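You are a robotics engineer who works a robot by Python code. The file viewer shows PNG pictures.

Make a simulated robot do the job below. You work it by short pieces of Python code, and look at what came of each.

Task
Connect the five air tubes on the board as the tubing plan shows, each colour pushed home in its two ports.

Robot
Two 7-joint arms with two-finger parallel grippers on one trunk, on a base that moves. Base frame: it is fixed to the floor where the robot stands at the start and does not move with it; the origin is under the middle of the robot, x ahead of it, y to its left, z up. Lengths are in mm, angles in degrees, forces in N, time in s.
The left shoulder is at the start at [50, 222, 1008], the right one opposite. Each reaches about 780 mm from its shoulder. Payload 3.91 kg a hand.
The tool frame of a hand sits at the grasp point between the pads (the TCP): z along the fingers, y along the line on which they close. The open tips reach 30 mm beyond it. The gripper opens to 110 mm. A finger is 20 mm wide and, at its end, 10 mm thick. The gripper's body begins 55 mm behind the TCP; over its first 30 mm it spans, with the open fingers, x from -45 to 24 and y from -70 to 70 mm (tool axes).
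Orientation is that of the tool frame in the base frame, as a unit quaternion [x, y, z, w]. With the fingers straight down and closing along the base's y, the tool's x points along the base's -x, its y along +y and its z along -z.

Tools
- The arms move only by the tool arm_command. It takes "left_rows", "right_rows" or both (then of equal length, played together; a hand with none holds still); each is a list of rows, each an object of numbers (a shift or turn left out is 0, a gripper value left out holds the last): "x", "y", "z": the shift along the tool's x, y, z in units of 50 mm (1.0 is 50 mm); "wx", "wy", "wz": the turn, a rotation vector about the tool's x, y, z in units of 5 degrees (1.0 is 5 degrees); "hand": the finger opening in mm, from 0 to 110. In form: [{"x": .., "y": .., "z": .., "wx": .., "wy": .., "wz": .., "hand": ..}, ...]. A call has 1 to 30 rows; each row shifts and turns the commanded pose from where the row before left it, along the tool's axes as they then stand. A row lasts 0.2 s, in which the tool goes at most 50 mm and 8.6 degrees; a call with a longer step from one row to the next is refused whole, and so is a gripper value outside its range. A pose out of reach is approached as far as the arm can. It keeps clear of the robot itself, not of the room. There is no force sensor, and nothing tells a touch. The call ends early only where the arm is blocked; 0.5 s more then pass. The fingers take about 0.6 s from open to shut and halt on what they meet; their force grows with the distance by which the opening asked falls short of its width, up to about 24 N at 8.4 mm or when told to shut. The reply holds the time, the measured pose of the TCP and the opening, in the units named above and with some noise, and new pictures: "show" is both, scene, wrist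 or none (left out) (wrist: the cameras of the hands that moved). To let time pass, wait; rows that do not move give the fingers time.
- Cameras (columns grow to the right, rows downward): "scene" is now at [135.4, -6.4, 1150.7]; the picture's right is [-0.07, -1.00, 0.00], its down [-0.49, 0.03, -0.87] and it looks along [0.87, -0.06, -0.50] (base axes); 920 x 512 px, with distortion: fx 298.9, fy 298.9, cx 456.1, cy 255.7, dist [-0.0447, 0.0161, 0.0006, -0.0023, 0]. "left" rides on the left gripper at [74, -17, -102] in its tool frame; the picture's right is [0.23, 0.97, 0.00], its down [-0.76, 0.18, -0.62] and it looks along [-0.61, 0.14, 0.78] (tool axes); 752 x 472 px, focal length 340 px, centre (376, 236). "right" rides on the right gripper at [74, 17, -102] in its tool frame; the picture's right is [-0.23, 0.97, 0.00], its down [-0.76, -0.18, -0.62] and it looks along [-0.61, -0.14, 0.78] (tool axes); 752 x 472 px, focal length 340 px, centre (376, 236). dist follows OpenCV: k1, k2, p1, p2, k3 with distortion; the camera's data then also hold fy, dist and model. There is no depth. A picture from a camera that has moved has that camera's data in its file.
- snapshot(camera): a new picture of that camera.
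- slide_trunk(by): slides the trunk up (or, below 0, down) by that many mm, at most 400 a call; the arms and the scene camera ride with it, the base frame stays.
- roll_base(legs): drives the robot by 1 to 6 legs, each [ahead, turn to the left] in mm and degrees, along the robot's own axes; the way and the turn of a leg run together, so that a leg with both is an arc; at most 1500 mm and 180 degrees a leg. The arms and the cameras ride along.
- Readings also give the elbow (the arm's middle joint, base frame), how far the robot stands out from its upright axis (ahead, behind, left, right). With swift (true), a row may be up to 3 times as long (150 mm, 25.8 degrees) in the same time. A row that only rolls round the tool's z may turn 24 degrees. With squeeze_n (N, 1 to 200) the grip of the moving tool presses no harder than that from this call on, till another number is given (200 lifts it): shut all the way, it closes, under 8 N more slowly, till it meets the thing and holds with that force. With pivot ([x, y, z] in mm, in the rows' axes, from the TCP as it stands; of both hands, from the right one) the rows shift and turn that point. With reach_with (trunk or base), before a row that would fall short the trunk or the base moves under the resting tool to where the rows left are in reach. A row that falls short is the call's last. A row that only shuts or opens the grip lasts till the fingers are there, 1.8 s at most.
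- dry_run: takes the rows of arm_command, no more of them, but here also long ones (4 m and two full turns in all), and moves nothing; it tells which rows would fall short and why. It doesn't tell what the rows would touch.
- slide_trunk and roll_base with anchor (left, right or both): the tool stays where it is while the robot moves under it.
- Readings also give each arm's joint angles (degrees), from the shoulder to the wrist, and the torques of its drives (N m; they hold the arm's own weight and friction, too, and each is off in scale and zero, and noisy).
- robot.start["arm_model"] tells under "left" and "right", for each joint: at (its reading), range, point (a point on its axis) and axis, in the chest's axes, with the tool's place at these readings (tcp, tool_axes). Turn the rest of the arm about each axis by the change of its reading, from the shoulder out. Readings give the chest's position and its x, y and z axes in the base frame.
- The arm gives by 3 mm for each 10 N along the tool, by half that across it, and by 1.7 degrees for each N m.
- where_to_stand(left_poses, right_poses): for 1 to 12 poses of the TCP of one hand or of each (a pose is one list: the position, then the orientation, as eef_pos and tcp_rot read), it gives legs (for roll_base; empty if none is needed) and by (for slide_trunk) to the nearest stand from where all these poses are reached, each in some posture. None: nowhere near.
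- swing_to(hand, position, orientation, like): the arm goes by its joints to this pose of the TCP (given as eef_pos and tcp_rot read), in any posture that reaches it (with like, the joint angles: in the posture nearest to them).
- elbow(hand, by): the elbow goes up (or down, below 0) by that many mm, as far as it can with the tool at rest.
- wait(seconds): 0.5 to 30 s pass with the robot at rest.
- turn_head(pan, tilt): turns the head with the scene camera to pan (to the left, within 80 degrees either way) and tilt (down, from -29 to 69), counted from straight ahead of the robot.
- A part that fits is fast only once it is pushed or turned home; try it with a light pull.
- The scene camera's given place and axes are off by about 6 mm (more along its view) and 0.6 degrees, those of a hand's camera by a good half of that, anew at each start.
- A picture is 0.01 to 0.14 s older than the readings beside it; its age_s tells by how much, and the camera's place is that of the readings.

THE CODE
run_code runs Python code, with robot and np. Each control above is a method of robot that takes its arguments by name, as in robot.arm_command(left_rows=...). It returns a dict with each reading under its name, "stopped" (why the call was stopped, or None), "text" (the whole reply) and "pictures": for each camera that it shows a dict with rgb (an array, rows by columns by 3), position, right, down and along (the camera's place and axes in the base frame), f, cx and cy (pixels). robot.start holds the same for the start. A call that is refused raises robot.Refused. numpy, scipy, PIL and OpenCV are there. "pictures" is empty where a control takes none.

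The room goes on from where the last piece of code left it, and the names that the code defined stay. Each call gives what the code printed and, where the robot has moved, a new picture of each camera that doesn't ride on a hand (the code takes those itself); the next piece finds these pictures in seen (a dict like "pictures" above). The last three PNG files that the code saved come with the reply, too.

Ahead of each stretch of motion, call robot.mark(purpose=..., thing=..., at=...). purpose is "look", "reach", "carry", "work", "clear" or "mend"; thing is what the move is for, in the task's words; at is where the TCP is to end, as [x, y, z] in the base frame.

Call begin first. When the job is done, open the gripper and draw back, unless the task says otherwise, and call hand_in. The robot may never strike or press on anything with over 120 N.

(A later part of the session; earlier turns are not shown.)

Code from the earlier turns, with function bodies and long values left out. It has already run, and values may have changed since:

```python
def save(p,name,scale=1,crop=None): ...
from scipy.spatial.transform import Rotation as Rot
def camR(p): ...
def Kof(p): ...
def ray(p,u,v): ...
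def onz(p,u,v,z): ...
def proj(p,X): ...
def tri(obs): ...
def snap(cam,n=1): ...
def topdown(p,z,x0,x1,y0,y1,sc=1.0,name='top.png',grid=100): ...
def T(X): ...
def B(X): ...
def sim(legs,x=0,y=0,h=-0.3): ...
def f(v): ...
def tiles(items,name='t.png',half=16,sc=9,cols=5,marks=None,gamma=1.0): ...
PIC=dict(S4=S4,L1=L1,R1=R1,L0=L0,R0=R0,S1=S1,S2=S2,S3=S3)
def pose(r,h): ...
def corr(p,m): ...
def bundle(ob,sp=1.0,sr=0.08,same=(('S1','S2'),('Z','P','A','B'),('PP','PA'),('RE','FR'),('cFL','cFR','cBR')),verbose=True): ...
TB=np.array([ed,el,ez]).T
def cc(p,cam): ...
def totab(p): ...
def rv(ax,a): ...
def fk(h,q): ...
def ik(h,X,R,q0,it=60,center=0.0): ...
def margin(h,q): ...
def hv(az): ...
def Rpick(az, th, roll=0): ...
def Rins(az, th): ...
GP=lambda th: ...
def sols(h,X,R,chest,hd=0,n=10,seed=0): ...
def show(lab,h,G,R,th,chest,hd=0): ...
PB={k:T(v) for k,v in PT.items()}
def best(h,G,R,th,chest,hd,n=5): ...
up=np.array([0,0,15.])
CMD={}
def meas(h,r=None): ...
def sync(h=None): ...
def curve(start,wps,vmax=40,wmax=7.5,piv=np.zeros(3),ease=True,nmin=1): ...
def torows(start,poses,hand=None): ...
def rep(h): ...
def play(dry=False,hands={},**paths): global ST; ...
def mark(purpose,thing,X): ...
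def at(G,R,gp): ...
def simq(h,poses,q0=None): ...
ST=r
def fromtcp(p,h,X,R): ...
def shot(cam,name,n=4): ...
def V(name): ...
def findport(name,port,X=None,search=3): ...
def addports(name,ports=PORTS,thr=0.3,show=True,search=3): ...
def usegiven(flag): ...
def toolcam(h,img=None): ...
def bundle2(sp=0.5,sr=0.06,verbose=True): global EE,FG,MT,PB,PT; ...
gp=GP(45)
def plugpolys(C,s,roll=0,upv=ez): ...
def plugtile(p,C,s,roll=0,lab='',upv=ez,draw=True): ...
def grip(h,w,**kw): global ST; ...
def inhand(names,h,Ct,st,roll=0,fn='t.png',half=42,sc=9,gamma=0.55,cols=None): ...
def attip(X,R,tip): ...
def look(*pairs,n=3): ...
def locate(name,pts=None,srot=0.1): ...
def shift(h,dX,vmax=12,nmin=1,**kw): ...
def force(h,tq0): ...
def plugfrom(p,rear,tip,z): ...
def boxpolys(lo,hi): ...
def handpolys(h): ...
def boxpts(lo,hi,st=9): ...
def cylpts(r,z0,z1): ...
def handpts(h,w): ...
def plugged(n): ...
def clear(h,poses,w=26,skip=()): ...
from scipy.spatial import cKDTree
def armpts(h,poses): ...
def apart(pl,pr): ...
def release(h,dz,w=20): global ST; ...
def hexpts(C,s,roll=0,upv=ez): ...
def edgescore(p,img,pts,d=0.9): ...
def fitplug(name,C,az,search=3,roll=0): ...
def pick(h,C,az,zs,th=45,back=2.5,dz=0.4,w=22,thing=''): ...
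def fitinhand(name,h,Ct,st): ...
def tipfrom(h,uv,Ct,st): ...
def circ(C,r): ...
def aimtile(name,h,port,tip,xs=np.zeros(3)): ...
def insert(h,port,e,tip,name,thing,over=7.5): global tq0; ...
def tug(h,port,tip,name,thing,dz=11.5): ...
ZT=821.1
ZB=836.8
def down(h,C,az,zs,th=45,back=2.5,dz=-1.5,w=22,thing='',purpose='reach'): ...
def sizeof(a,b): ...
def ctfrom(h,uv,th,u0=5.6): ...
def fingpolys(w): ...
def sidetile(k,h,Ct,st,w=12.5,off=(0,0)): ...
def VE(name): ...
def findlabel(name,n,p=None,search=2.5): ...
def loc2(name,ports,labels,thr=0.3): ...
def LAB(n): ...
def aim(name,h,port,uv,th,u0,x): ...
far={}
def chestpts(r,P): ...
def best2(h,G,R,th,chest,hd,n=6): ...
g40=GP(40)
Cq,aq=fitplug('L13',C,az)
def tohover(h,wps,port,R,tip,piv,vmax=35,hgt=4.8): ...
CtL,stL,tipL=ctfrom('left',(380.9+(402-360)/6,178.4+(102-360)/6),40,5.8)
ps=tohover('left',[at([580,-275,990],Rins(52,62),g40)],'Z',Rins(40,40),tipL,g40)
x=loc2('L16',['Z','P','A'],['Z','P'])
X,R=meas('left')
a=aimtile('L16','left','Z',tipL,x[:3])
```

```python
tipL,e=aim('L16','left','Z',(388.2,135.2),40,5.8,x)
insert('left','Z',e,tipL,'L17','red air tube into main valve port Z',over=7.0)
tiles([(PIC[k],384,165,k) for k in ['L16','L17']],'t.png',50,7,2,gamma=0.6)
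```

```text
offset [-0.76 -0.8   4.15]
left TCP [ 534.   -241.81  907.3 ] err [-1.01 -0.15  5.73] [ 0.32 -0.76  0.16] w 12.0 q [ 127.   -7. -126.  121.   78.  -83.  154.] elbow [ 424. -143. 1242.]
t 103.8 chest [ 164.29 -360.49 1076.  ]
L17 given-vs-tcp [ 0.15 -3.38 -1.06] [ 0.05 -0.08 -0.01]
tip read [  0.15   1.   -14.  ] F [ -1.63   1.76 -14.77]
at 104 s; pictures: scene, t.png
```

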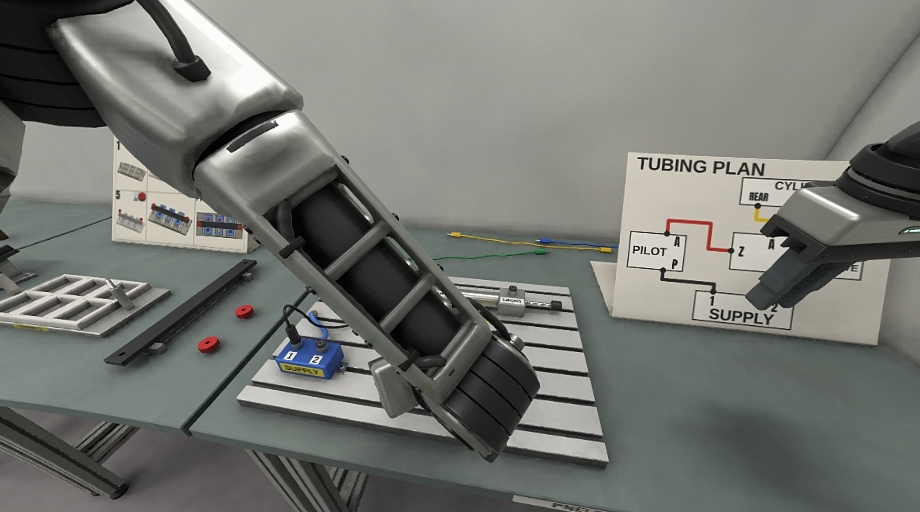

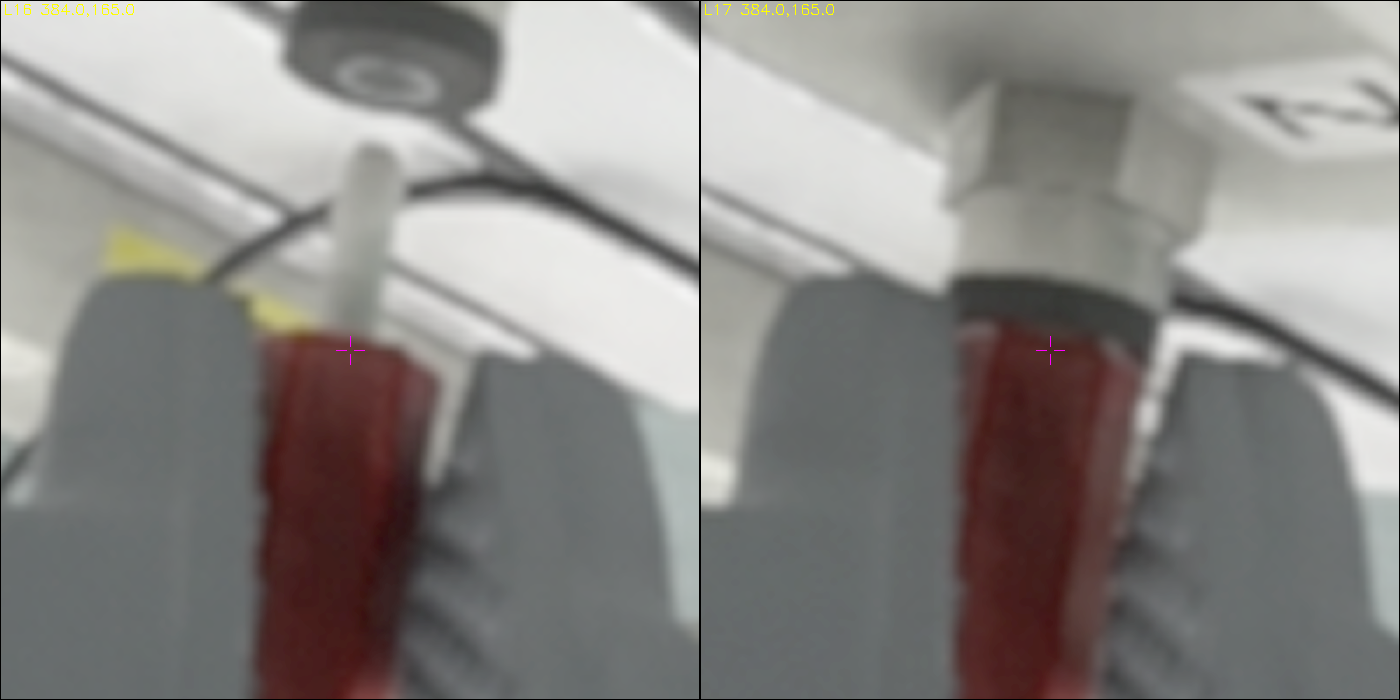

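```python
tug('left','Z',tipL,'L18','red air tube at main valve port Z',dz=9)
tiles([(PIC[k],384,160,k) for k in ['L17','L18']],'t.png',34,8,2,gamma=0.6)
def best3(h,G,R,th,chest,hd,n=6):
    s=sols(h,np.array(G)-R@GP(th),R,np.array(chest,float),hd,n); s=[o for o in s if o[0][2]<0 and o[2][2]>960]
    return '%d(e%d)'%(s[0][1],s[0][0][3]) if s else '-'
fw=[('yL55',[997,-222,827],Rpick(55,45)),('gL',[856,-72,827],Rpick(104,45)),('gR',[943,-440,827],Rpick(-75,45)),('yR',[890,-490,827],Rpick(-55,45)),('bL-55',[1000,-456,827],Rins(-55,45)),('RE45',PB['RE']+up,Rins(45,45)),('FR20',PB['FR']+up,Rins(20,45))]
bk=[('A10',PB['A']+up,Rins(10,45)),('A35',PB['A']+up,Rins(35,45)),('B15',PB['B']+up,Rins(15,45)),('B35',PB['B']+up,Rins(35,45)),('P30',PB['P']+up,Rins(30,45)),('S2_45',PB['S2']+up,Rins(45,45)),('S2_-20',PB['S2']+up,Rins(-20,45)),('tr',[600,-540,827],Rpick(-85,45))]
for hd,d in [(-12,285),(-17,272)]:
    l=-360+(d-165)*np.tan(np.radians(hd))
    print(hd,d,round(l),' '.join('%s:%s'%(k[0],best3('left',k[1],k[2],45,[d,l,1075],hd)) for k in fw))
    for d2 in [190,130]:
        l=-360+(d2-165)*np.tan(np.radians(hd))
        print('   ',d2,round(l),' '.join('%s:%s'%(k[0],best3('left',k[1],k[2],45,[d2,l,1075],hd)) for k in bk))
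```

```text
left TCP [ 535.62 -242.62  908.8 ] err [ 0.61 -0.96 -1.77] [-0.32  0.28 -0.03] w 12.0 q [ 127.   -6. -126.  121.   79.  -82.  152.] elbow [ 420. -140. 1244.]
t 104.8 chest [ 165.99 -361.35 1075.9 ]
L18 given-vs-tcp [-0.27 -0.66  0.03] [0.11 0.03 0.06]
tip read [  1.11  -0.3  -13.  ] F [-4.61 -2.8  11.47]
-12 285 -386 yL55:29(e39) gL:10(e62) gR:39(e51) yR:45(e80) bL-55:38(e42) RE45:13(e129) FR20:19(e123)
    190 -365 A10:- A35:7(e131) B15:8(e135) B35:8(e123) P30:2(e141) S2_45:- S2_-20:- tr:12(e103)
    130 -353 A10:8(e135) A35:18(e121) B15:17(e126) B35:19(e113) P30:12(e131) S2_45:1(e142) S2_-20:- tr:19(e88)
-17 272 -393 yL55:29(e45) gL:10(e64) gR:38(e55) yR:51(e83) bL-55:46(e48) RE45:10(e132) FR20:17(e126)
    190 -368 A10:- A35:2(e135) B15:4(e139) B35:5(e127) P30:- S2_45:- S2_-20:- tr:19(e109)
    130 -349 A10:4(e139) A35:16(e124) B15:14(e129) B35:17(e117) P30:9(e134) S2_45:- S2_-20:- tr:12(e93)
at 105 s; pictures: scene, t.png
```

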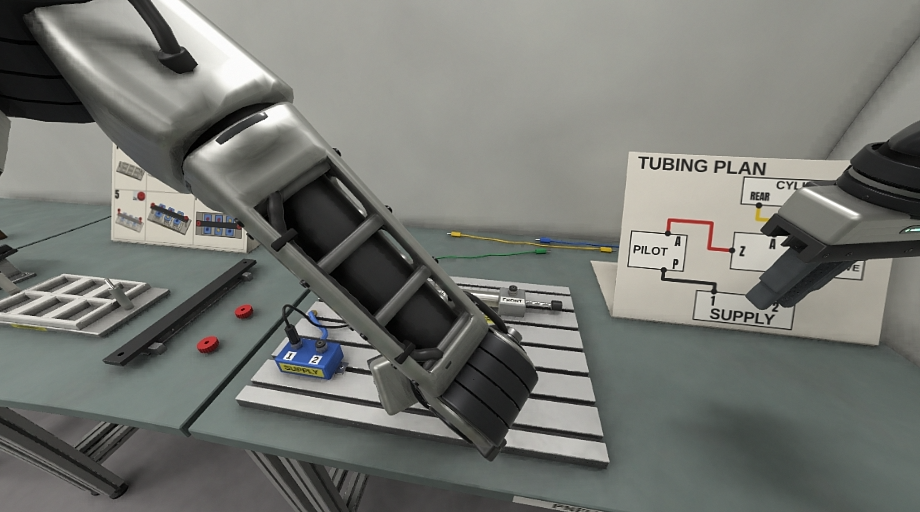

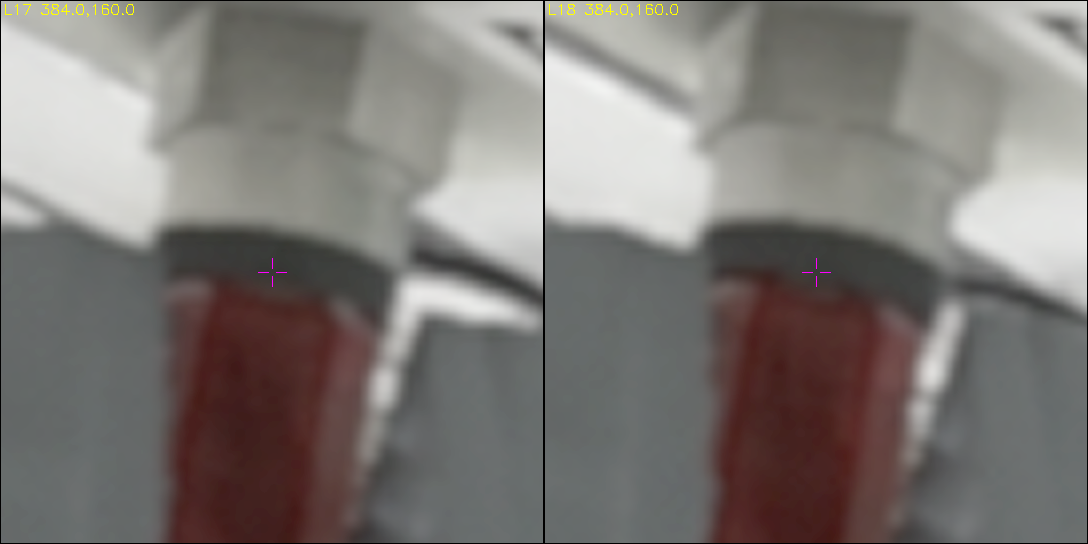

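```python
def tochest(X): return (B(X)-np.array(ST['chest position']))@np.array(ST['chest axes']).T+[0,0,1076]
k=1/1.5
for nm,o in [('R cover outer',[('L6',985,203),('R14',108,335)]),('R cover inner',[('L6',1003,272),('R14',105,265)]),('L cover inner',[('L6',1060,462),('R14',78,95),('L3',975,125)]),('L cover outer',[('L6',1078,535),('R14',70,38),('L3',973,187)])]:
    X,e=tri([(V(n),u*k,v*k) for n,u,v in o]); print(nm,tochest(X),e)
# hip drum front: ray in L3 / L6, cut with the leg's middle plane
for n,u,v,yy in [('L3',1071,135,125),('L6',1094,190,-125),('L3',1042,50,40),('L6',1083,300,-50)]:
    o,d=ray(V(n),u*k,v*k); a=tochest(o); b=tochest(o+d)-a
    print(n,[ (a+b*(z-a[2])/b[2]).round() for z in (821,780,740,700)])
# table underside from S2/S4
print('front edge',onz(V('S4'),300,463,821.1),'lower edge z',[ (lambda o,d:(o+d*(433-o[0])/d[0]))(*ray(V('S4'),u,v)) for u,v in [(200,472),(800,458)]])
save(PIC['S4'],'t.png',4,(0,420,380,512))
```

```text
R cover outer [  21.95 -149.73  655.02] [0.8, 0.8]
R cover inner [ 26.85 -85.38 655.01] [0.92, 0.92]
L cover inner [ 23.76  88.13 653.8 ] [0.97, 1.12, 0.15]
L cover outer [ 21.12 153.33 651.36] [1.05, 1.46, 2.34]
L3 [array([112., 160., 821.]), array([ 61., 143., 780.]), array([ 11., 127., 740.]), array([-39., 110., 700.])]
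L6 [array([ 161., -113.,  821.]), array([  97., -120.,  780.]), array([  34., -127.,  740.]), array([ -29., -134.,  700.])]
L3 [array([142., 103., 821.]), array([ 95.,  79., 780.]), array([ 49.,  55., 740.]), array([  3.,  32., 700.])]
L6 [array([189., -58., 821.]), array([130., -55., 780.]), array([ 72., -51., 740.]), array([ 14., -48., 700.])]
front edge [ 432.54 -210.28  821.1 ] lower edge z [array([ 433.  , -101.53,  799.82]), array([ 433.  , -704.72,  819.53])]
at 105 s; pictures: t.png
```

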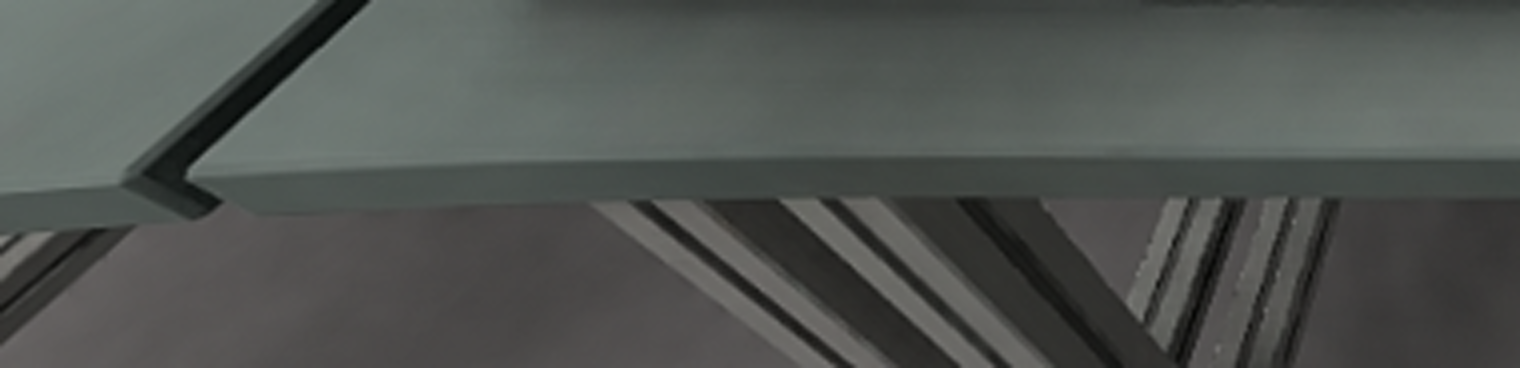

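```python
plugged('Z')
X,R=CMD['left']; mark('clear','red air tube at main valve port Z',X-45*R[:,2]+[0,0,60])
release('left',-2.5)
X0,R=CMD['left']
pl=curve((X0,R),[(X0-35*R[:,2]+[0,0,15],R),at([545,-225,1000],Rins(55,70),gp)],piv=gp,vmax=35)
print(simq('left',pl)[::2]); clear('left',pl,20)
play(left=pl)
chF=np.array([278,-388,1076.]); hdF=-14
for nm,G,R in [('pre',[790,-235,980],Rpick(55,40)),('yL',[997,-222,827],Rpick(55,45)),('RE',PB['RE']+up,Rins(45,45)),('yR',[890,-490,827],Rpick(-55,45)),('gL',[856,-72,827],Rpick(104,45)),('FR',PB['FR']+up,Rins(20,45)),('gR',[943,-440,827],Rpick(-75,45)),('bL',[1000,-456,827],Rins(-55,45))]:
    print(nm)
    for q,m,e in sols('left',np.array(G)-R@gp,R,chF,hdF,14):
        if q[2]<0 and e[2]>1000: print('    ',q.round(0),round(m),e.round(0))
```

```text
left TCP [ 535.7  -242.67  908.9 ] err [ 0.7  -1.01  0.83] [0.16 0.05 0.05] w 20.1 q [ 127.   -7. -126.  121.   79.  -82.  152.] elbow [ 424. -144. 1243.]
[[ 123   -3 -121  122   78  -89  151   20    0    0  432 -125 1231]
 [ 128    1 -112  122   87  -92  146   22    0    0  415 -105 1254]
 [ 130    9 -108  116   99  -90  136   25    0    0  399  -65 1263]
 [ 129   16 -106  109  107  -89  130   26    0    0  393  -34 1256]]
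left clear {'body': [(58.1, 'B', 0), (58.6, 'A', 0), (66.8, 'valve', 0)], 'fing': [(2.0, 'plugZ', 0), (11.3, 'P', 0), (12.2, 'Z', 0)]}
left TCP [ 536.71 -238.32 1022.6 ] err [-0.13 -1.68  0.37] [-0.26 -0.01 -0.11] w 20.1 q [ 131.   16. -108.  107.  110.  -87.  127.] elbow [ 387.  -29. 1259.]
t 107.8 chest [ 165.63 -361.35 1075.5 ]
pre
     [ 127.   36. -121.  108.   86. -101.  -49.] 14 [ 621.  -80. 1218.]
yL
     [ 82.  17. -93.  41.  44. -85. -81.] 30 [ 675. -186. 1033.]
RE
     [ 114.   35. -122.  130.   71. -103.  150.] 12 [ 646.  -87. 1170.]
yR
     [  85.   30. -101.   81. -106.   33.   19.] 46 [ 671. -122. 1051.]
     [  92.   28. -111.   81.   79.  -27. -158.] 14 [ 673. -129. 1078.]
     [ 111.   13. -147.   80.  141.   -3.  167.] 0 [ 664. -195. 1166.]
gL
     [  93.   38. -117.   63.   76. -104.  -39.] 11 [ 659.  -77. 1082.]
FR
     [ 112.   17. -116.  124.   67.  -97.  140.] 18 [ 662. -181. 1175.]
gR
     [ 82.  27. -94.  52. -56.  46. -53.] 50 [ 672. -134. 1037.]
bL
     [  88.   19. -114.   44.  -47.   31.  145.] 27 [ 678. -178. 1059.]
at 108 s; pictures: scene
```

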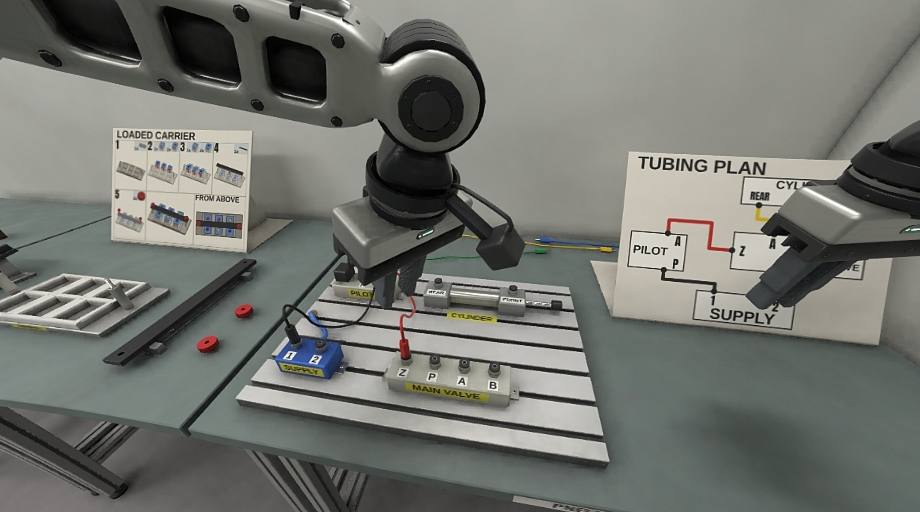

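```python
mark('reach','yellow air tube',[655,-365,1022])
r=robot.roll_base(legs=[[114,-24]],anchor='right'); ST=r; sync(); rep('left');rep('right'); print(r['stopped'],r['robot x, y, heading'],T(r['chest position']),r['stands out'],r['t'])
def fkT(h,q):
    ch=T(ST['chest position']); Rc=TB.T@np.array(ST['chest axes']).T; x,R,P,A=fk(h,q); return Rc@x+ch,Rc@R,Rc@P[3]+ch
def ikT(h,ps,q0,it=60,c=0.3):
    ch=T(ST['chest position']); Rc=TB.T@np.array(ST['chest axes']).T; return ik(h,Rc.T@(ps[0]-ch),Rc.T@ps[1],q0,it,c)[:3]
pre=at([840,-235,960],Rpick(55,42),gp)
q1,ep,er=ikT('left',pre,[120,30,-115,95,-100,98,128]); print(q1,ep,er)
q0=np.array(ST['left_joint angles']); sw=[fkT('left',q0+(q1-q0)*t) for t in np.linspace(0,1,13)]
print(np.array([s[0] for s in sw]).round().tolist()); clear('left',[s[:2] for s in sw])
```

```text
left TCP [ 667.36 -405.03 1022.2 ] err [0. 0. 0.] [0. 0. 0.] w 20.1 q [ 130.   16. -108.  107.  110.  -88.  127.] elbow [ 613. -153. 1259.]
right TCP [ 590.94 -643.07 1025.6 ] err [0. 0. 0.] [0. 0. 0.] w 20.1 q [ 118.   56.  -93.  121.  -72.   91. -144.] elbow [ 368. -860. 1160.]
None [431.8, -159.4, 18.5] [ 278.01 -364.93 1074.6 ] [430.0, 293.0, 347.0, 519.0] 111.9
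[ 118.82   29.3  -120.29   94.89  -99.44   99.37  126.68] 0.019496192283397246 0.005888145529514054
[[668.0, -404.0, 1023.0], [723.0, -456.0, 1036.0], [759.0, -505.0, 1068.0], [771.0, -545.0, 1105.0], [758.0, -574.0, 1132.0], [730.0, -588.0, 1139.0], [700.0, -584.0, 1119.0], [681.0, -562.0, 1078.0], [682.0, -520.0, 1027.0], [706.0, -461.0, 980.0], [747.0, -391.0, 953.0], [794.0, -316.0, 954.0], [833.0, -246.0, 983.0]]
left clear {'body': [(112.9, 'card8', 8), (113.0, 'card7', 8), (117.8, 'card6', 9)], 'fing': [(38.0, 'FR', 10), (51.9, 'cyl', 10), (57.3, 'rod', 10)]}
at 112 s; pictures: scene
```

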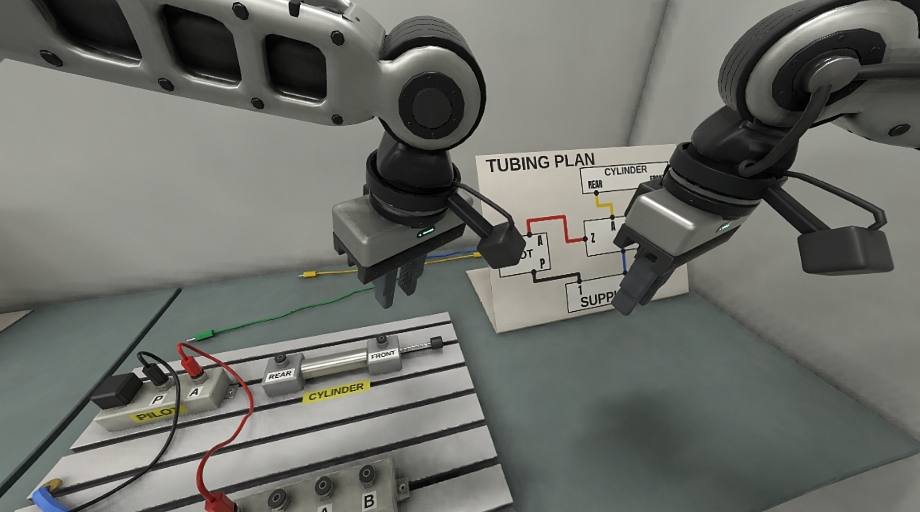

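```python
def swingsim(h,tgt,seed):
    q1,ep,er=ikT(h,tgt,seed); print('q1',q1.round(),round(ep,1),round(er,1))
    q0=np.array(ST[h+'_joint angles']); sw=[fkT(h,q0+(q1-q0)*t) for t in np.linspace(0,1,11)]
    print(np.array([s[0] for s in sw]).round().astype(int).tolist()); clear(h,[s[:2] for s in sw])
    oth='right' if h=='left' else 'left'; O=CMD[oth][0]+np.vstack(handpts(oth,20))@CMD[oth][1].T; tr=cKDTree(O)
    print('to other hand',[int(tr.query(s[0]+np.vstack(handpts(h,20))@s[1].T)[0].min()) for s in sw]); return q1
hovG=at([942.5,-437.5,827+55],Rpick(-75,45),gp)
q1=swingsim('left',hovG,[85,27,-94,55,-56,46,-53])
ps=curve(CMD['left'],[at([830,-420,960],Rpick(-85,30),gp),hovG],piv=gp); print(simq('left',ps)[::2])
```

```text
q1 [ 84.  26. -84.  54. -67.  53. -44.] 0.0 0.0
[[668, -404, 1023], [733, -468, 1040], [790, -517, 1077], [834, -548, 1122], [863, -563, 1160], [878, -567, 1179], [887, -564, 1171], [896, -554, 1135], [909, -532, 1072], [925, -491, 991], [939, -424, 904]]
left clear {'body': [(42.8, 'card11', 6), (46.8, 'wall', 10), (50.8, 'card10', 7)], 'fing': [(-10.7, 'card11', 8), (-1.5, 'card10', 8), (1.9, 'card9', 8)]}
to other hand [80, 74, 92, 138, 169, 189, 221, 241, 252, 295, 344]
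[[ 130   17 -107  106  111  -88  129   27    0    0  619 -150 1255]
 [ 127   21 -106  104  113  -86  135   29    0    0  627 -133 1241]
 [ 123   25 -105  100  114  -83  141   31    0    0  636 -116 1223]
 [ 119   28 -104   95  116  -80  146   26    0    0  644 -101 1202]
 [ 114   31 -103   89  116  -75  150   22    0    0  651  -89 1179]
 [ 108   33 -101   83  117  -67  152   20    0    0  658  -81 1152]
 [  99   33  -98   73  116  -57  148   24    0    0  667  -83 1111]
 [  88   28  -90   58  116  -52  138   34    0    0  674 -109 1064]]
at 112 s; pictures: none, as the robot has not moved
```

```python
for G,azz,th in [([830,-370,975],-70,45),([800,-340,990],-65,45),([850,-350,965],-60,50)]:
    tg=at(G,Rpick(azz,th),gp); print(G)
    q1=swingsim('left',tg,[112,32,-103,92,-64,50,-35])
```

```text
[830, -370, 975]
q1 [ 96.  53. -87. 100. -77.  52. -11.] 0.0 0.0
[[668, -404, 1023], [725, -453, 1040], [770, -491, 1079], [795, -516, 1127], [800, -526, 1170], [790, -524, 1194], [775, -514, 1193], [765, -497, 1165], [769, -468, 1115], [791, -423, 1054], [825, -357, 997]]
left clear {'body': [(143.5, 'FR', 10), (143.5, 'card11', 4), (146.8, 'card10', 7)], 'fing': [(63.0, 'card11', 3), (64.8, 'card10', 3), (73.4, 'card9', 2)]}
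to other hand [80, 86, 107, 136, 152, 157, 173, 172, 177, 228, 287]
[800, -340, 990]
q1 [ 99.  61. -87. 111. -82.  54.  -1.] 0.0 0.0
[[668, -404, 1023], [724, -449, 1041], [766, -485, 1082], [786, -507, 1132], [784, -513, 1176], [767, -508, 1201], [746, -495, 1199], [732, -475, 1170], [735, -443, 1120], [757, -396, 1063], [794, -327, 1012]]
left clear {'body': [(149.1, 'RE', 10), (156.2, 'card9', 1), (157.7, 'card10', 1)], 'fing': [(76.3, 'card11', 3), (77.7, 'card10', 3), (80.9, 'card9', 2)]}
to other hand [80, 90, 112, 138, 152, 158, 159, 158, 171, 219, 289]
[850, -350, 965]
q1 [ 93.  58. -88. 104. -87.  44.   0.] 0.0 0.0
[[668, -404, 1023], [729, -448, 1039], [776, -482, 1076], [803, -502, 1122], [811, -509, 1162], [803, -506, 1185], [790, -496, 1182], [781, -478, 1153], [786, -450, 1102], [808, -404, 1042], [842, -336, 986]]
left clear {'body': [(129.2, 'RE', 10), (133.3, 'FR', 10), (136.0, 'cyl', 10)], 'fing': [(64.7, 'card11', 3), (66.2, 'card10', 3), (72.0, 'card9', 2)]}
to other hand [80, 88, 110, 146, 165, 171, 187, 194, 203, 253, 309]
at 112 s; pictures: none, as the robot has not moved
```

```python
def swing(h,tg,q):
    global ST
    ST=robot.swing_to(hand=h,position=B(tg[0]).tolist(),orientation=Rot.from_matrix(TB@tg[1]).as_quat().tolist(),like=[float(v) for v in q]); CMD[h]=tg; rep(h); print(ST['stopped'],ST['t'])
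mark('reach','green air tube',tg[0])
try:
    swing('left',tg,q1)
    ps=curve(CMD['left'],[hovG],piv=gp); print(simq('left',ps)[::2]); clear('left',ps); play(dry=True,left=ps)
except robot.Refused as ex: print('refused',ex)
```

```text
left TCP [ 841.84 -335.94  985.7 ] err [-0.15  0.18 -0.27] [0.23 0.1  0.03] w 20.1 q [ 93.  58. -86. 104. -88.  46.   1.] elbow [ 610.   30. 1081.]
None 116.8
[[  91   55  -86  100  -86   45   -3   44    0    0  618   19 1077]
 [  86   44  -84   83  -79   47  -19   61    0    0  649  -32 1059]
 [  83   30  -81   60  -72   53  -38   53    0    0  671 -100 1040]]
left clear {'body': [(46.8, 'wall', 5), (100.7, 'table', 5), (114.1, 'board', 4)], 'fing': [(54.7, 'table', 5), (67.2, 'wall', 5), (98.9, 'card10', 5)]}
DRY 6 every row is in reach
at 117 s; pictures: scene
```

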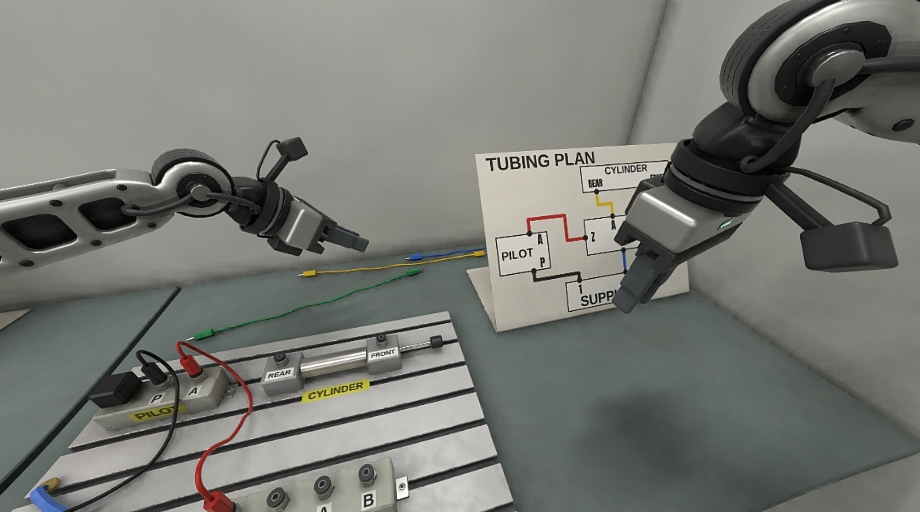

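```python
look(('left','L19'),('scene','S22'))
mark('reach','green air tube',hovG[0])
play(left=ps,hands={'left':26})
look(('left','L20'))
Cg,ag=fitplug('L20',[943,-440.5,ZT+5.8],-75.5)
Cb,ab=fitplug('L20',[1000,-456,ZT+5.8],90)
tiles([plugtile(V('L20'),Cg,hv(ag)),plugtile(V('L20'),Cb,hv(ab))],'t.png',42,8,2,gamma=0.7); save(PIC['L20'],'l.png',1.5); save(PIC['L19'],'l2.png',1.5)
```

```text
L19 given-vs-tcp [ 1.27 -0.32  0.09] [ 0.02 -0.07 -0.11]
left TCP [ 940.73 -423.08  904.  ] err [ 1.89  0.76 -0.28] [-0.36  0.06  0.06] w 25.8 q [ 82.  26. -82.  53. -69.  54. -44.] elbow [ 674. -121. 1042.]
t 118.6 chest [ 277.88 -364.02 1075.6 ]
L20 given-vs-tcp [0.8  1.86 2.22] [-0.14 -0.14  0.08]
L20 C [ 946.7  -442.44  826.9 ] az -76.5 score 4.8
L20 C [ 999.56 -456.05  826.9 ] az 88.9 score 3.6
at 119 s; pictures: scene, t.png, l.png, l2.png
```

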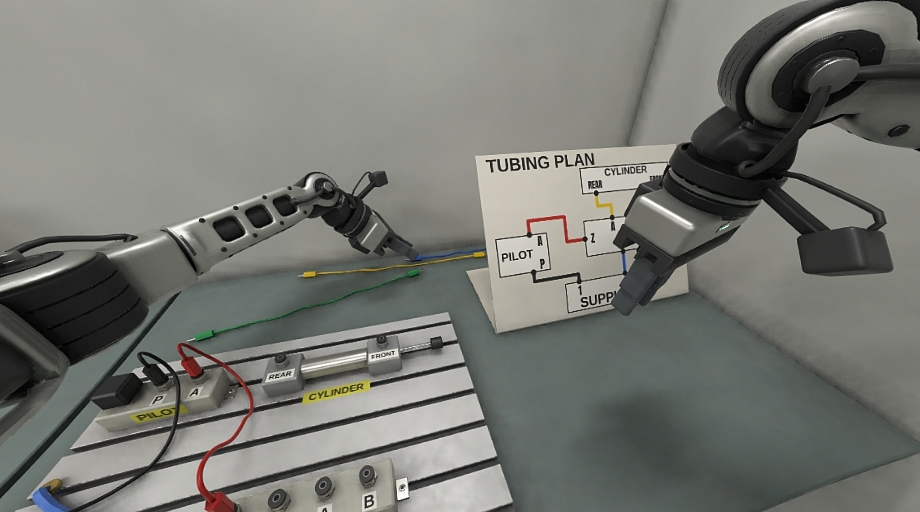

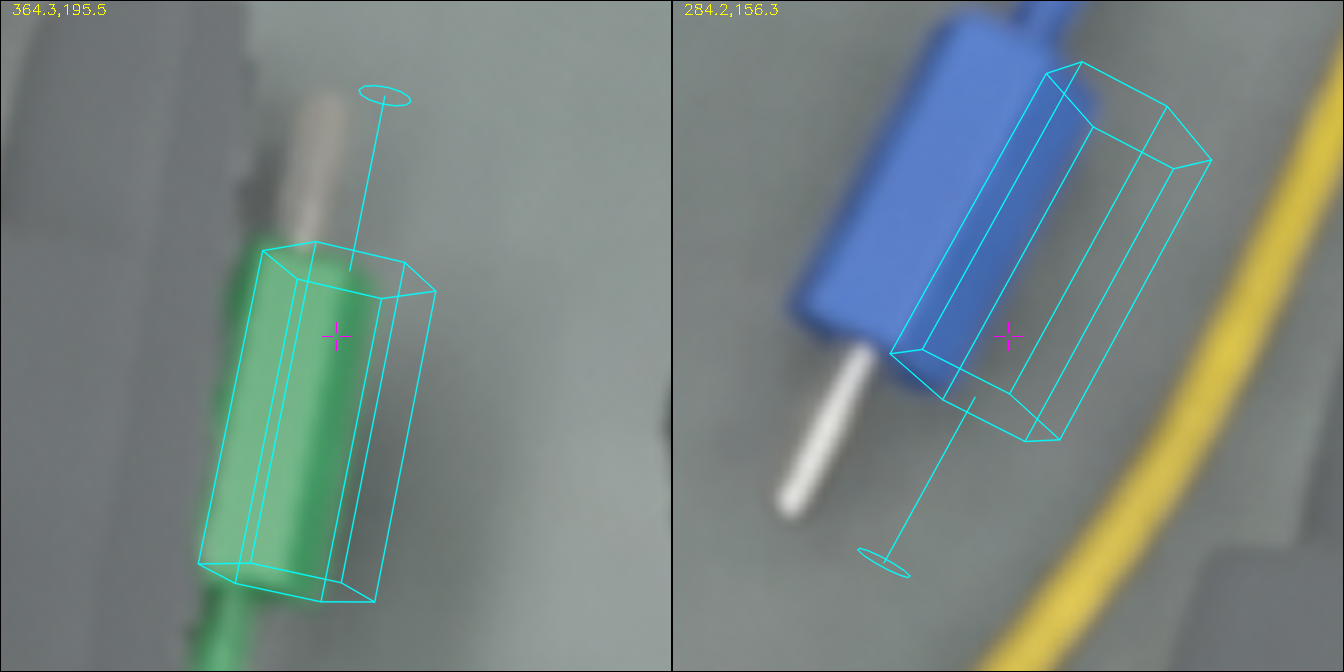

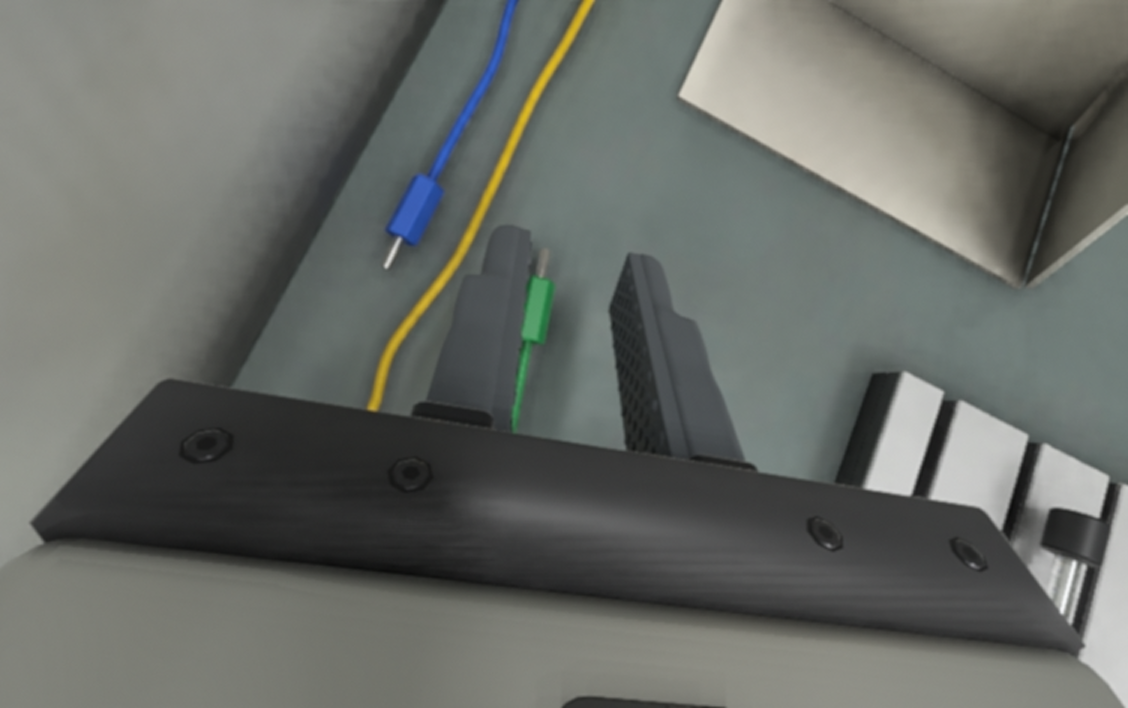

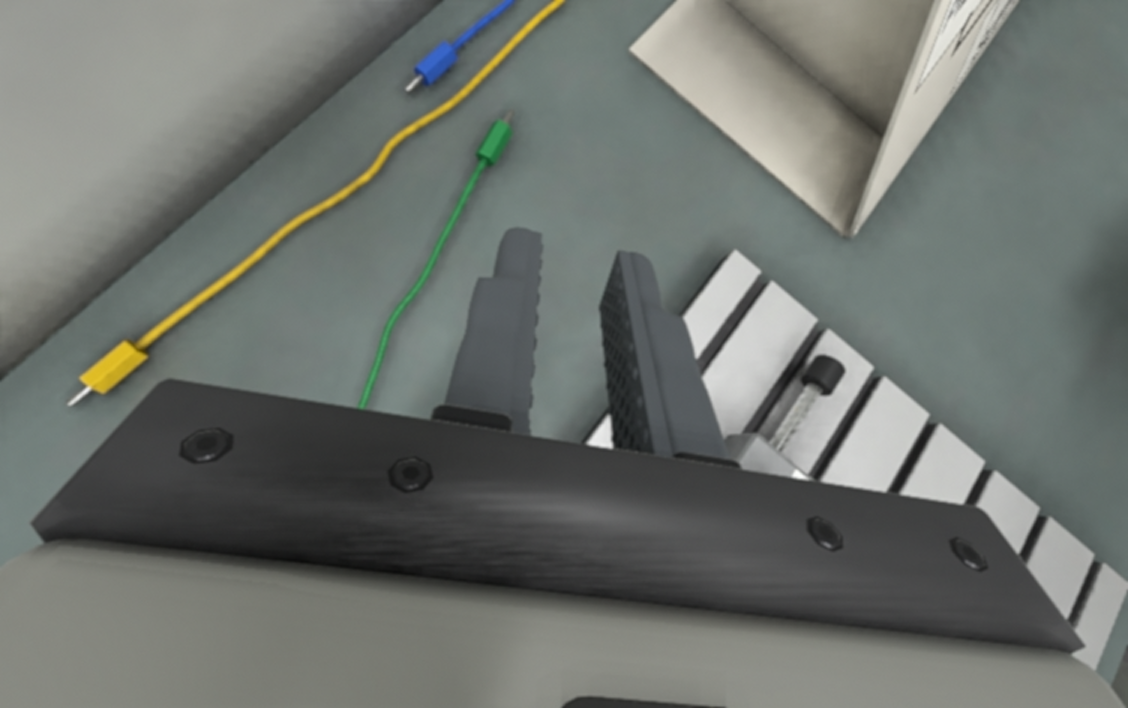

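```python
Cg,ag=fitplug('L20',[950.5,-442.5,ZT+5.8],-76); fitplug('L19',Cg,ag,4)
Cb,ab=fitplug('L20',[1009,-457,ZT+5.8],92,4); fitplug('L19',Cb,ab,4)
Cy,ay=fitplug('L19',[1005,-221,ZT+5.8],88,5)
print('tri green',tri([(V('L20'),*proj(V('L20'),Cg)),(V('S4'),*proj(V('S4'),far['gR','S4'][0])),(V('R7'),*proj(V('R7'),far['gR','R7'][0]))]))
print('tri blue',tri([(V('L20'),*proj(V('L20'),Cb)),(V('S4'),*proj(V('S4'),far['bL','S4'][0])),(V('R7'),*proj(V('R7'),far['bL','R7'][0]))]))
print('tri yel',tri([(V('L19'),*proj(V('L19'),Cy)),(V('S4'),*proj(V('S4'),far['yL','S4'][0])),(V('R23'),*proj(V('R23'),far['yL','R23'][0]))]))
print('wall',[onz(V(k),u/1.5,v/1.5,820.5) for k,u,v in [('L20',446,0),('L20',236,383),('L19',440,0),('L19',0,380)]])
print('card corner',onz(V('L20'),680/1.5,95/1.5,823),onz(V('L19'),631/1.5,49/1.5,823),'board corner',onz(V('L20'),903/1.5,372/1.5,ZB),onz(V('L19'),736/1.5,250/1.5,ZB),PB['cBR'])
tiles([plugtile(V('L20'),Cg,hv(ag)),plugtile(V('L20'),Cb,hv(ab)),plugtile(V('L19'),Cy,hv(ay))],'t.png',42,6,3,gamma=0.7)
```

```text
L20 C [ 953.55 -440.72  826.9 ] az -76.0 score 4.5
L19 C [ 947.65 -442.11  826.9 ] az -76.5 score 5.5
L20 C [1007.9  -456.34  826.9 ] az 89.8 score 5.8
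L19 C [1005.23 -457.28  826.9 ] az 90.7 score 6.5
L19 C [1000.18 -222.98  826.9 ] az 87.1 score 9.0
tri green (array([ 952.82, -440.94,  821.16]), [1.23, 1.25, 2.1])
tri blue (array([1007.94, -456.38,  822.88]), [1.45, 1.04, 2.4])
tri yel (array([1002.11, -220.55,  823.72]), [1.47, 1.39, 0.39])
wall [array([1038.37, -545.41,  820.5 ]), array([1036.46, -369.31,  820.5 ]), array([1036.12, -496.44,  820.5 ]), array([1035.11, -186.  ,  820.5 ])]
card corner [ 932.18 -557.54  823.  ] [ 929.01 -558.84  823.  ] board corner [ 799.42 -483.64  836.8 ] [ 796.47 -485.66  836.8 ] [ 798.29 -484.86  836.65]
at 119 s; pictures: t.png
```

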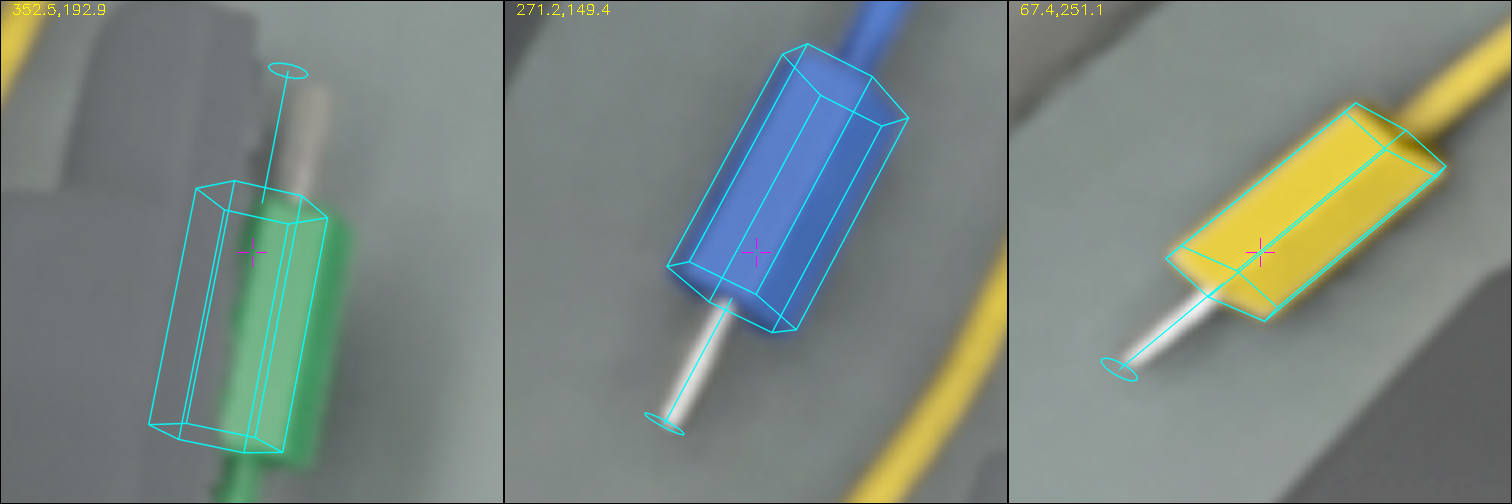

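```python
Cg=np.array([948.8,-441.6,ZT+5.8]); ag=-76.3
down('left',Cg,ag,ZT,th=45,dz=-2.0,thing='green air tube')
look(('left','L21'))
tiles([(PIC['L21'],376,190,'L21')],'t.png',60,6,1,gamma=0.7)
```

```text
left clear {'body': [(40.0, 'wall', 0), (43.8, 'table', 0), (84.6, 'board', 0)], 'fing': [(-2.2, 'table', 0), (63.2, 'wall', 0), (98.3, 'card0', 0)]}
left TCP [ 945.43 -425.02  847.7 ] err [0.57 0.41 0.32] [-0.29  0.04 -0.07] w 21.8 q [ 77.  22. -80.  45. -67.  53. -53.] elbow [ 669. -140. 1012.]
t 119.9 chest [ 277.55 -363.8  1075.7 ]
corner above surface -1.62 F [-1.08 -2.28 -2.78]
L21 given-vs-tcp [1.95 0.34 1.15] [-0.    0.12 -0.06]
at 120 s; pictures: scene, t.png
```

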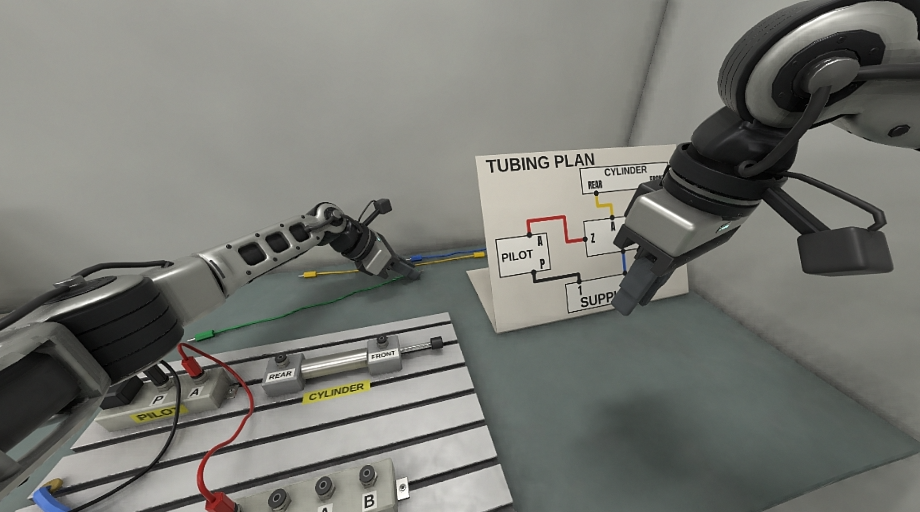

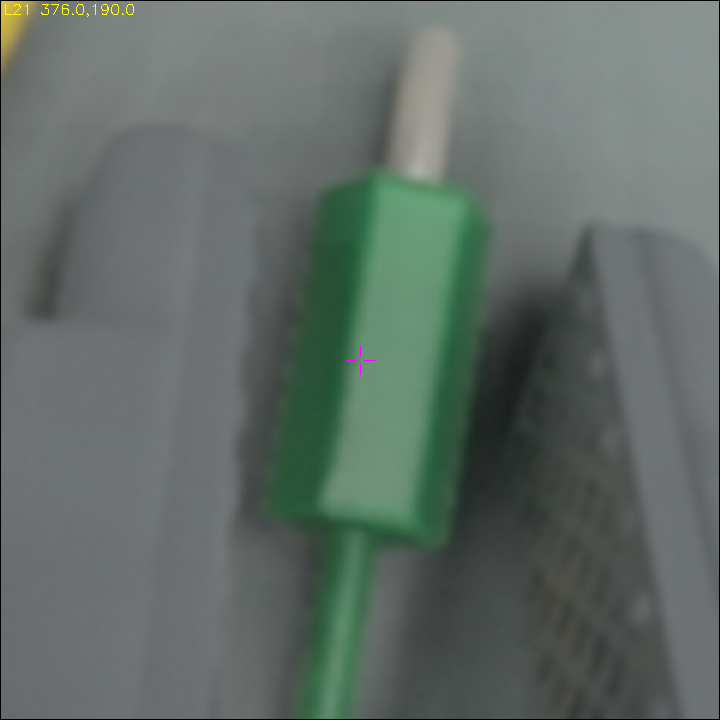

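```python
t0=np.array(ST['left_joint torques'])
X,R=CMD['left']; tgt=(X+[0,0,-1.5],R)
ST=robot.arm_command(left_rows=torows(CMD['left'],[tgt])+[{'x':0.0},{'hand':0.0}]); CMD['left']=tgt; rep('left'); X,R=meas('left'); print('corner',(X+R@[-10,0,30])[2]-ZT,'F',force('left',t0))
look(('left','L22'))
tiles([(PIC[k],380,180,k) for k in ['L22','L7']],'t.png',55,7,2,gamma=0.7)
```

```text
left TCP [ 943.45 -425.89  848.6 ] err [-1.41 -0.45  2.72] [ 0.02 -0.03 -0.36] w 12.3 q [ 77.  22. -80.  45. -68.  53. -53.] elbow [ 673. -140. 1012.]
corner -0.7869146615313412 F [ 2.65  1.28 -3.75]
L22 given-vs-tcp [ 0.36 -0.66  1.86] [ 0.21 -0.11 -0.04]
at 121 s; pictures: scene, t.png
```

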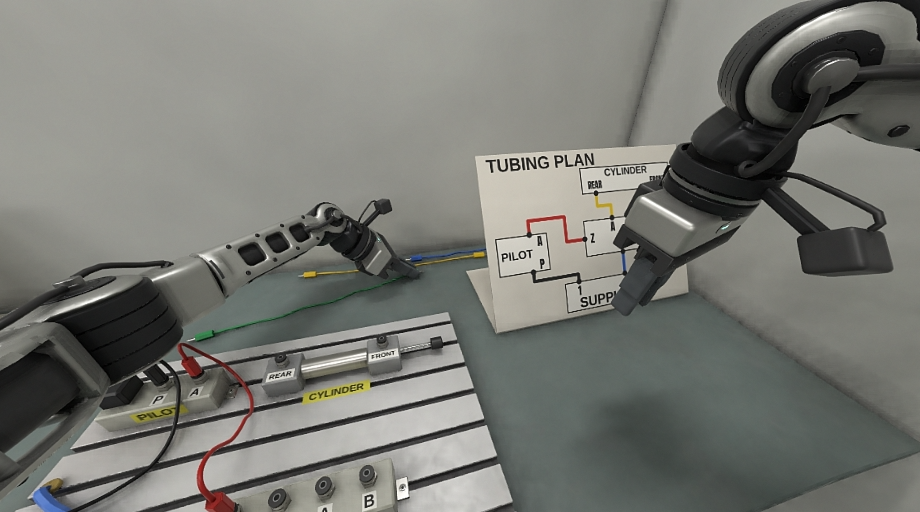

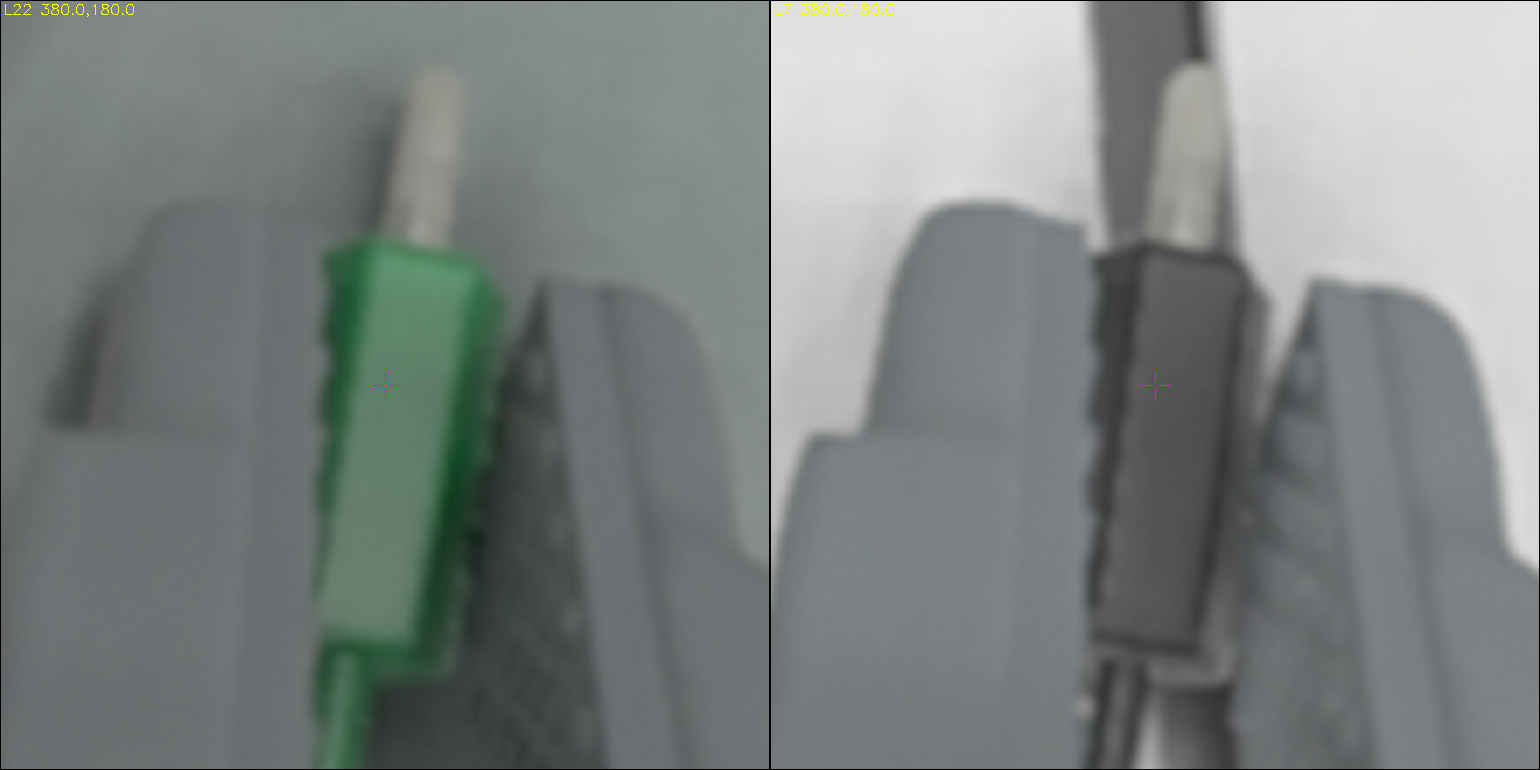

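```python
CtL,stL,tipL=ctfrom('left',(380+(440-385)/7,180+(67-385)/7),45,5.6); print(CtL,tipL)
p1=curve(CMD['left'],[at([938,-432,875],Rpick(-77,43),gp),at([870,-395,965],Rpick(-95,20),gp)],piv=gp,vmax=30)
sv=CMD['left']; CMD['left']=p1[-1]
p2=tohover('left',[at([770,-378,975],Rins(45,68),gp)],'FR',Rins(28,45),tipL,gp); CMD['left']=sv
print(simq('left',p1+p2)[::3]); clear('left',p1+p2,13); apart(p1+p2,[CMD['right']])
mark('carry','green air tube to cylinder port FRONT',p2[-1][0])
play(left=p1)
look(('left','L23'),('scene','S23'),n=4)
tiles([sidetile('L23','left',CtL,stL)],'t2.png',60,6,1,gamma=0.7)
tiles([sidetile('S23','left',CtL,stL)],'t.png',24,16,1,gamma=0.7)
```

```text
[-3.98  0.   28.1 ] [14.33  0.02 46.41]
[[  77   22  -80   46  -68   53  -52   44    0    0  672 -137 1018]
 [  87   26  -82   54  -71   65  -44   49    0    0  676 -120 1065]
 [  98   24  -87   57  -72   83  -46   32    0    0  674 -128 1115]
 [ 103   24  -92   62  -72   87  -48   28    0    0  671 -130 1136]
 [ 110   21 -100   71  -74   92  -52   23    0    0  664 -143 1168]
 [ 117   17 -108   84  -77   93  -54   22    0    0  651 -156 1202]
 [ 123   14 -114  102  -86   92  -48   23    0    0  636 -170 1229]
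 [ 124    8 -118  115  -95   92  -39   23    0    0  630 -198 1235]
 [ 121    7 -120  115  -98   91  -36   24    0    0  637 -205 1221]]
left clear {'body': [(40.9, 'wall', 0), (53.8, 'table', 0), (88.0, 'board', 0)], 'fing': [(7.3, 'table', 0), (19.2, 'FR', 25), (33.4, 'cyl', 25)]}
apart [354 348 340 333 324 312 302 296 292 275 250 225 200 177 157 136 119 110 100  86  84  86  86  86  86  86]
left TCP [ 871.34 -391.24  991.3 ] err [1.04 0.38 0.13] [ 0.21 -0.01 -0.05] w 12.3 q [ 99.  24. -87.  58. -72.  86. -46.] elbow [ 675. -128. 1121.]
t 122.9 chest [ 277.88 -364.02 1075.6 ]
L23 given-vs-tcp [ 1.35  0.75 -0.55] [ 0.01 -0.04 -0.08]
at 123 s; pictures: scene, t2.png, t.png
```

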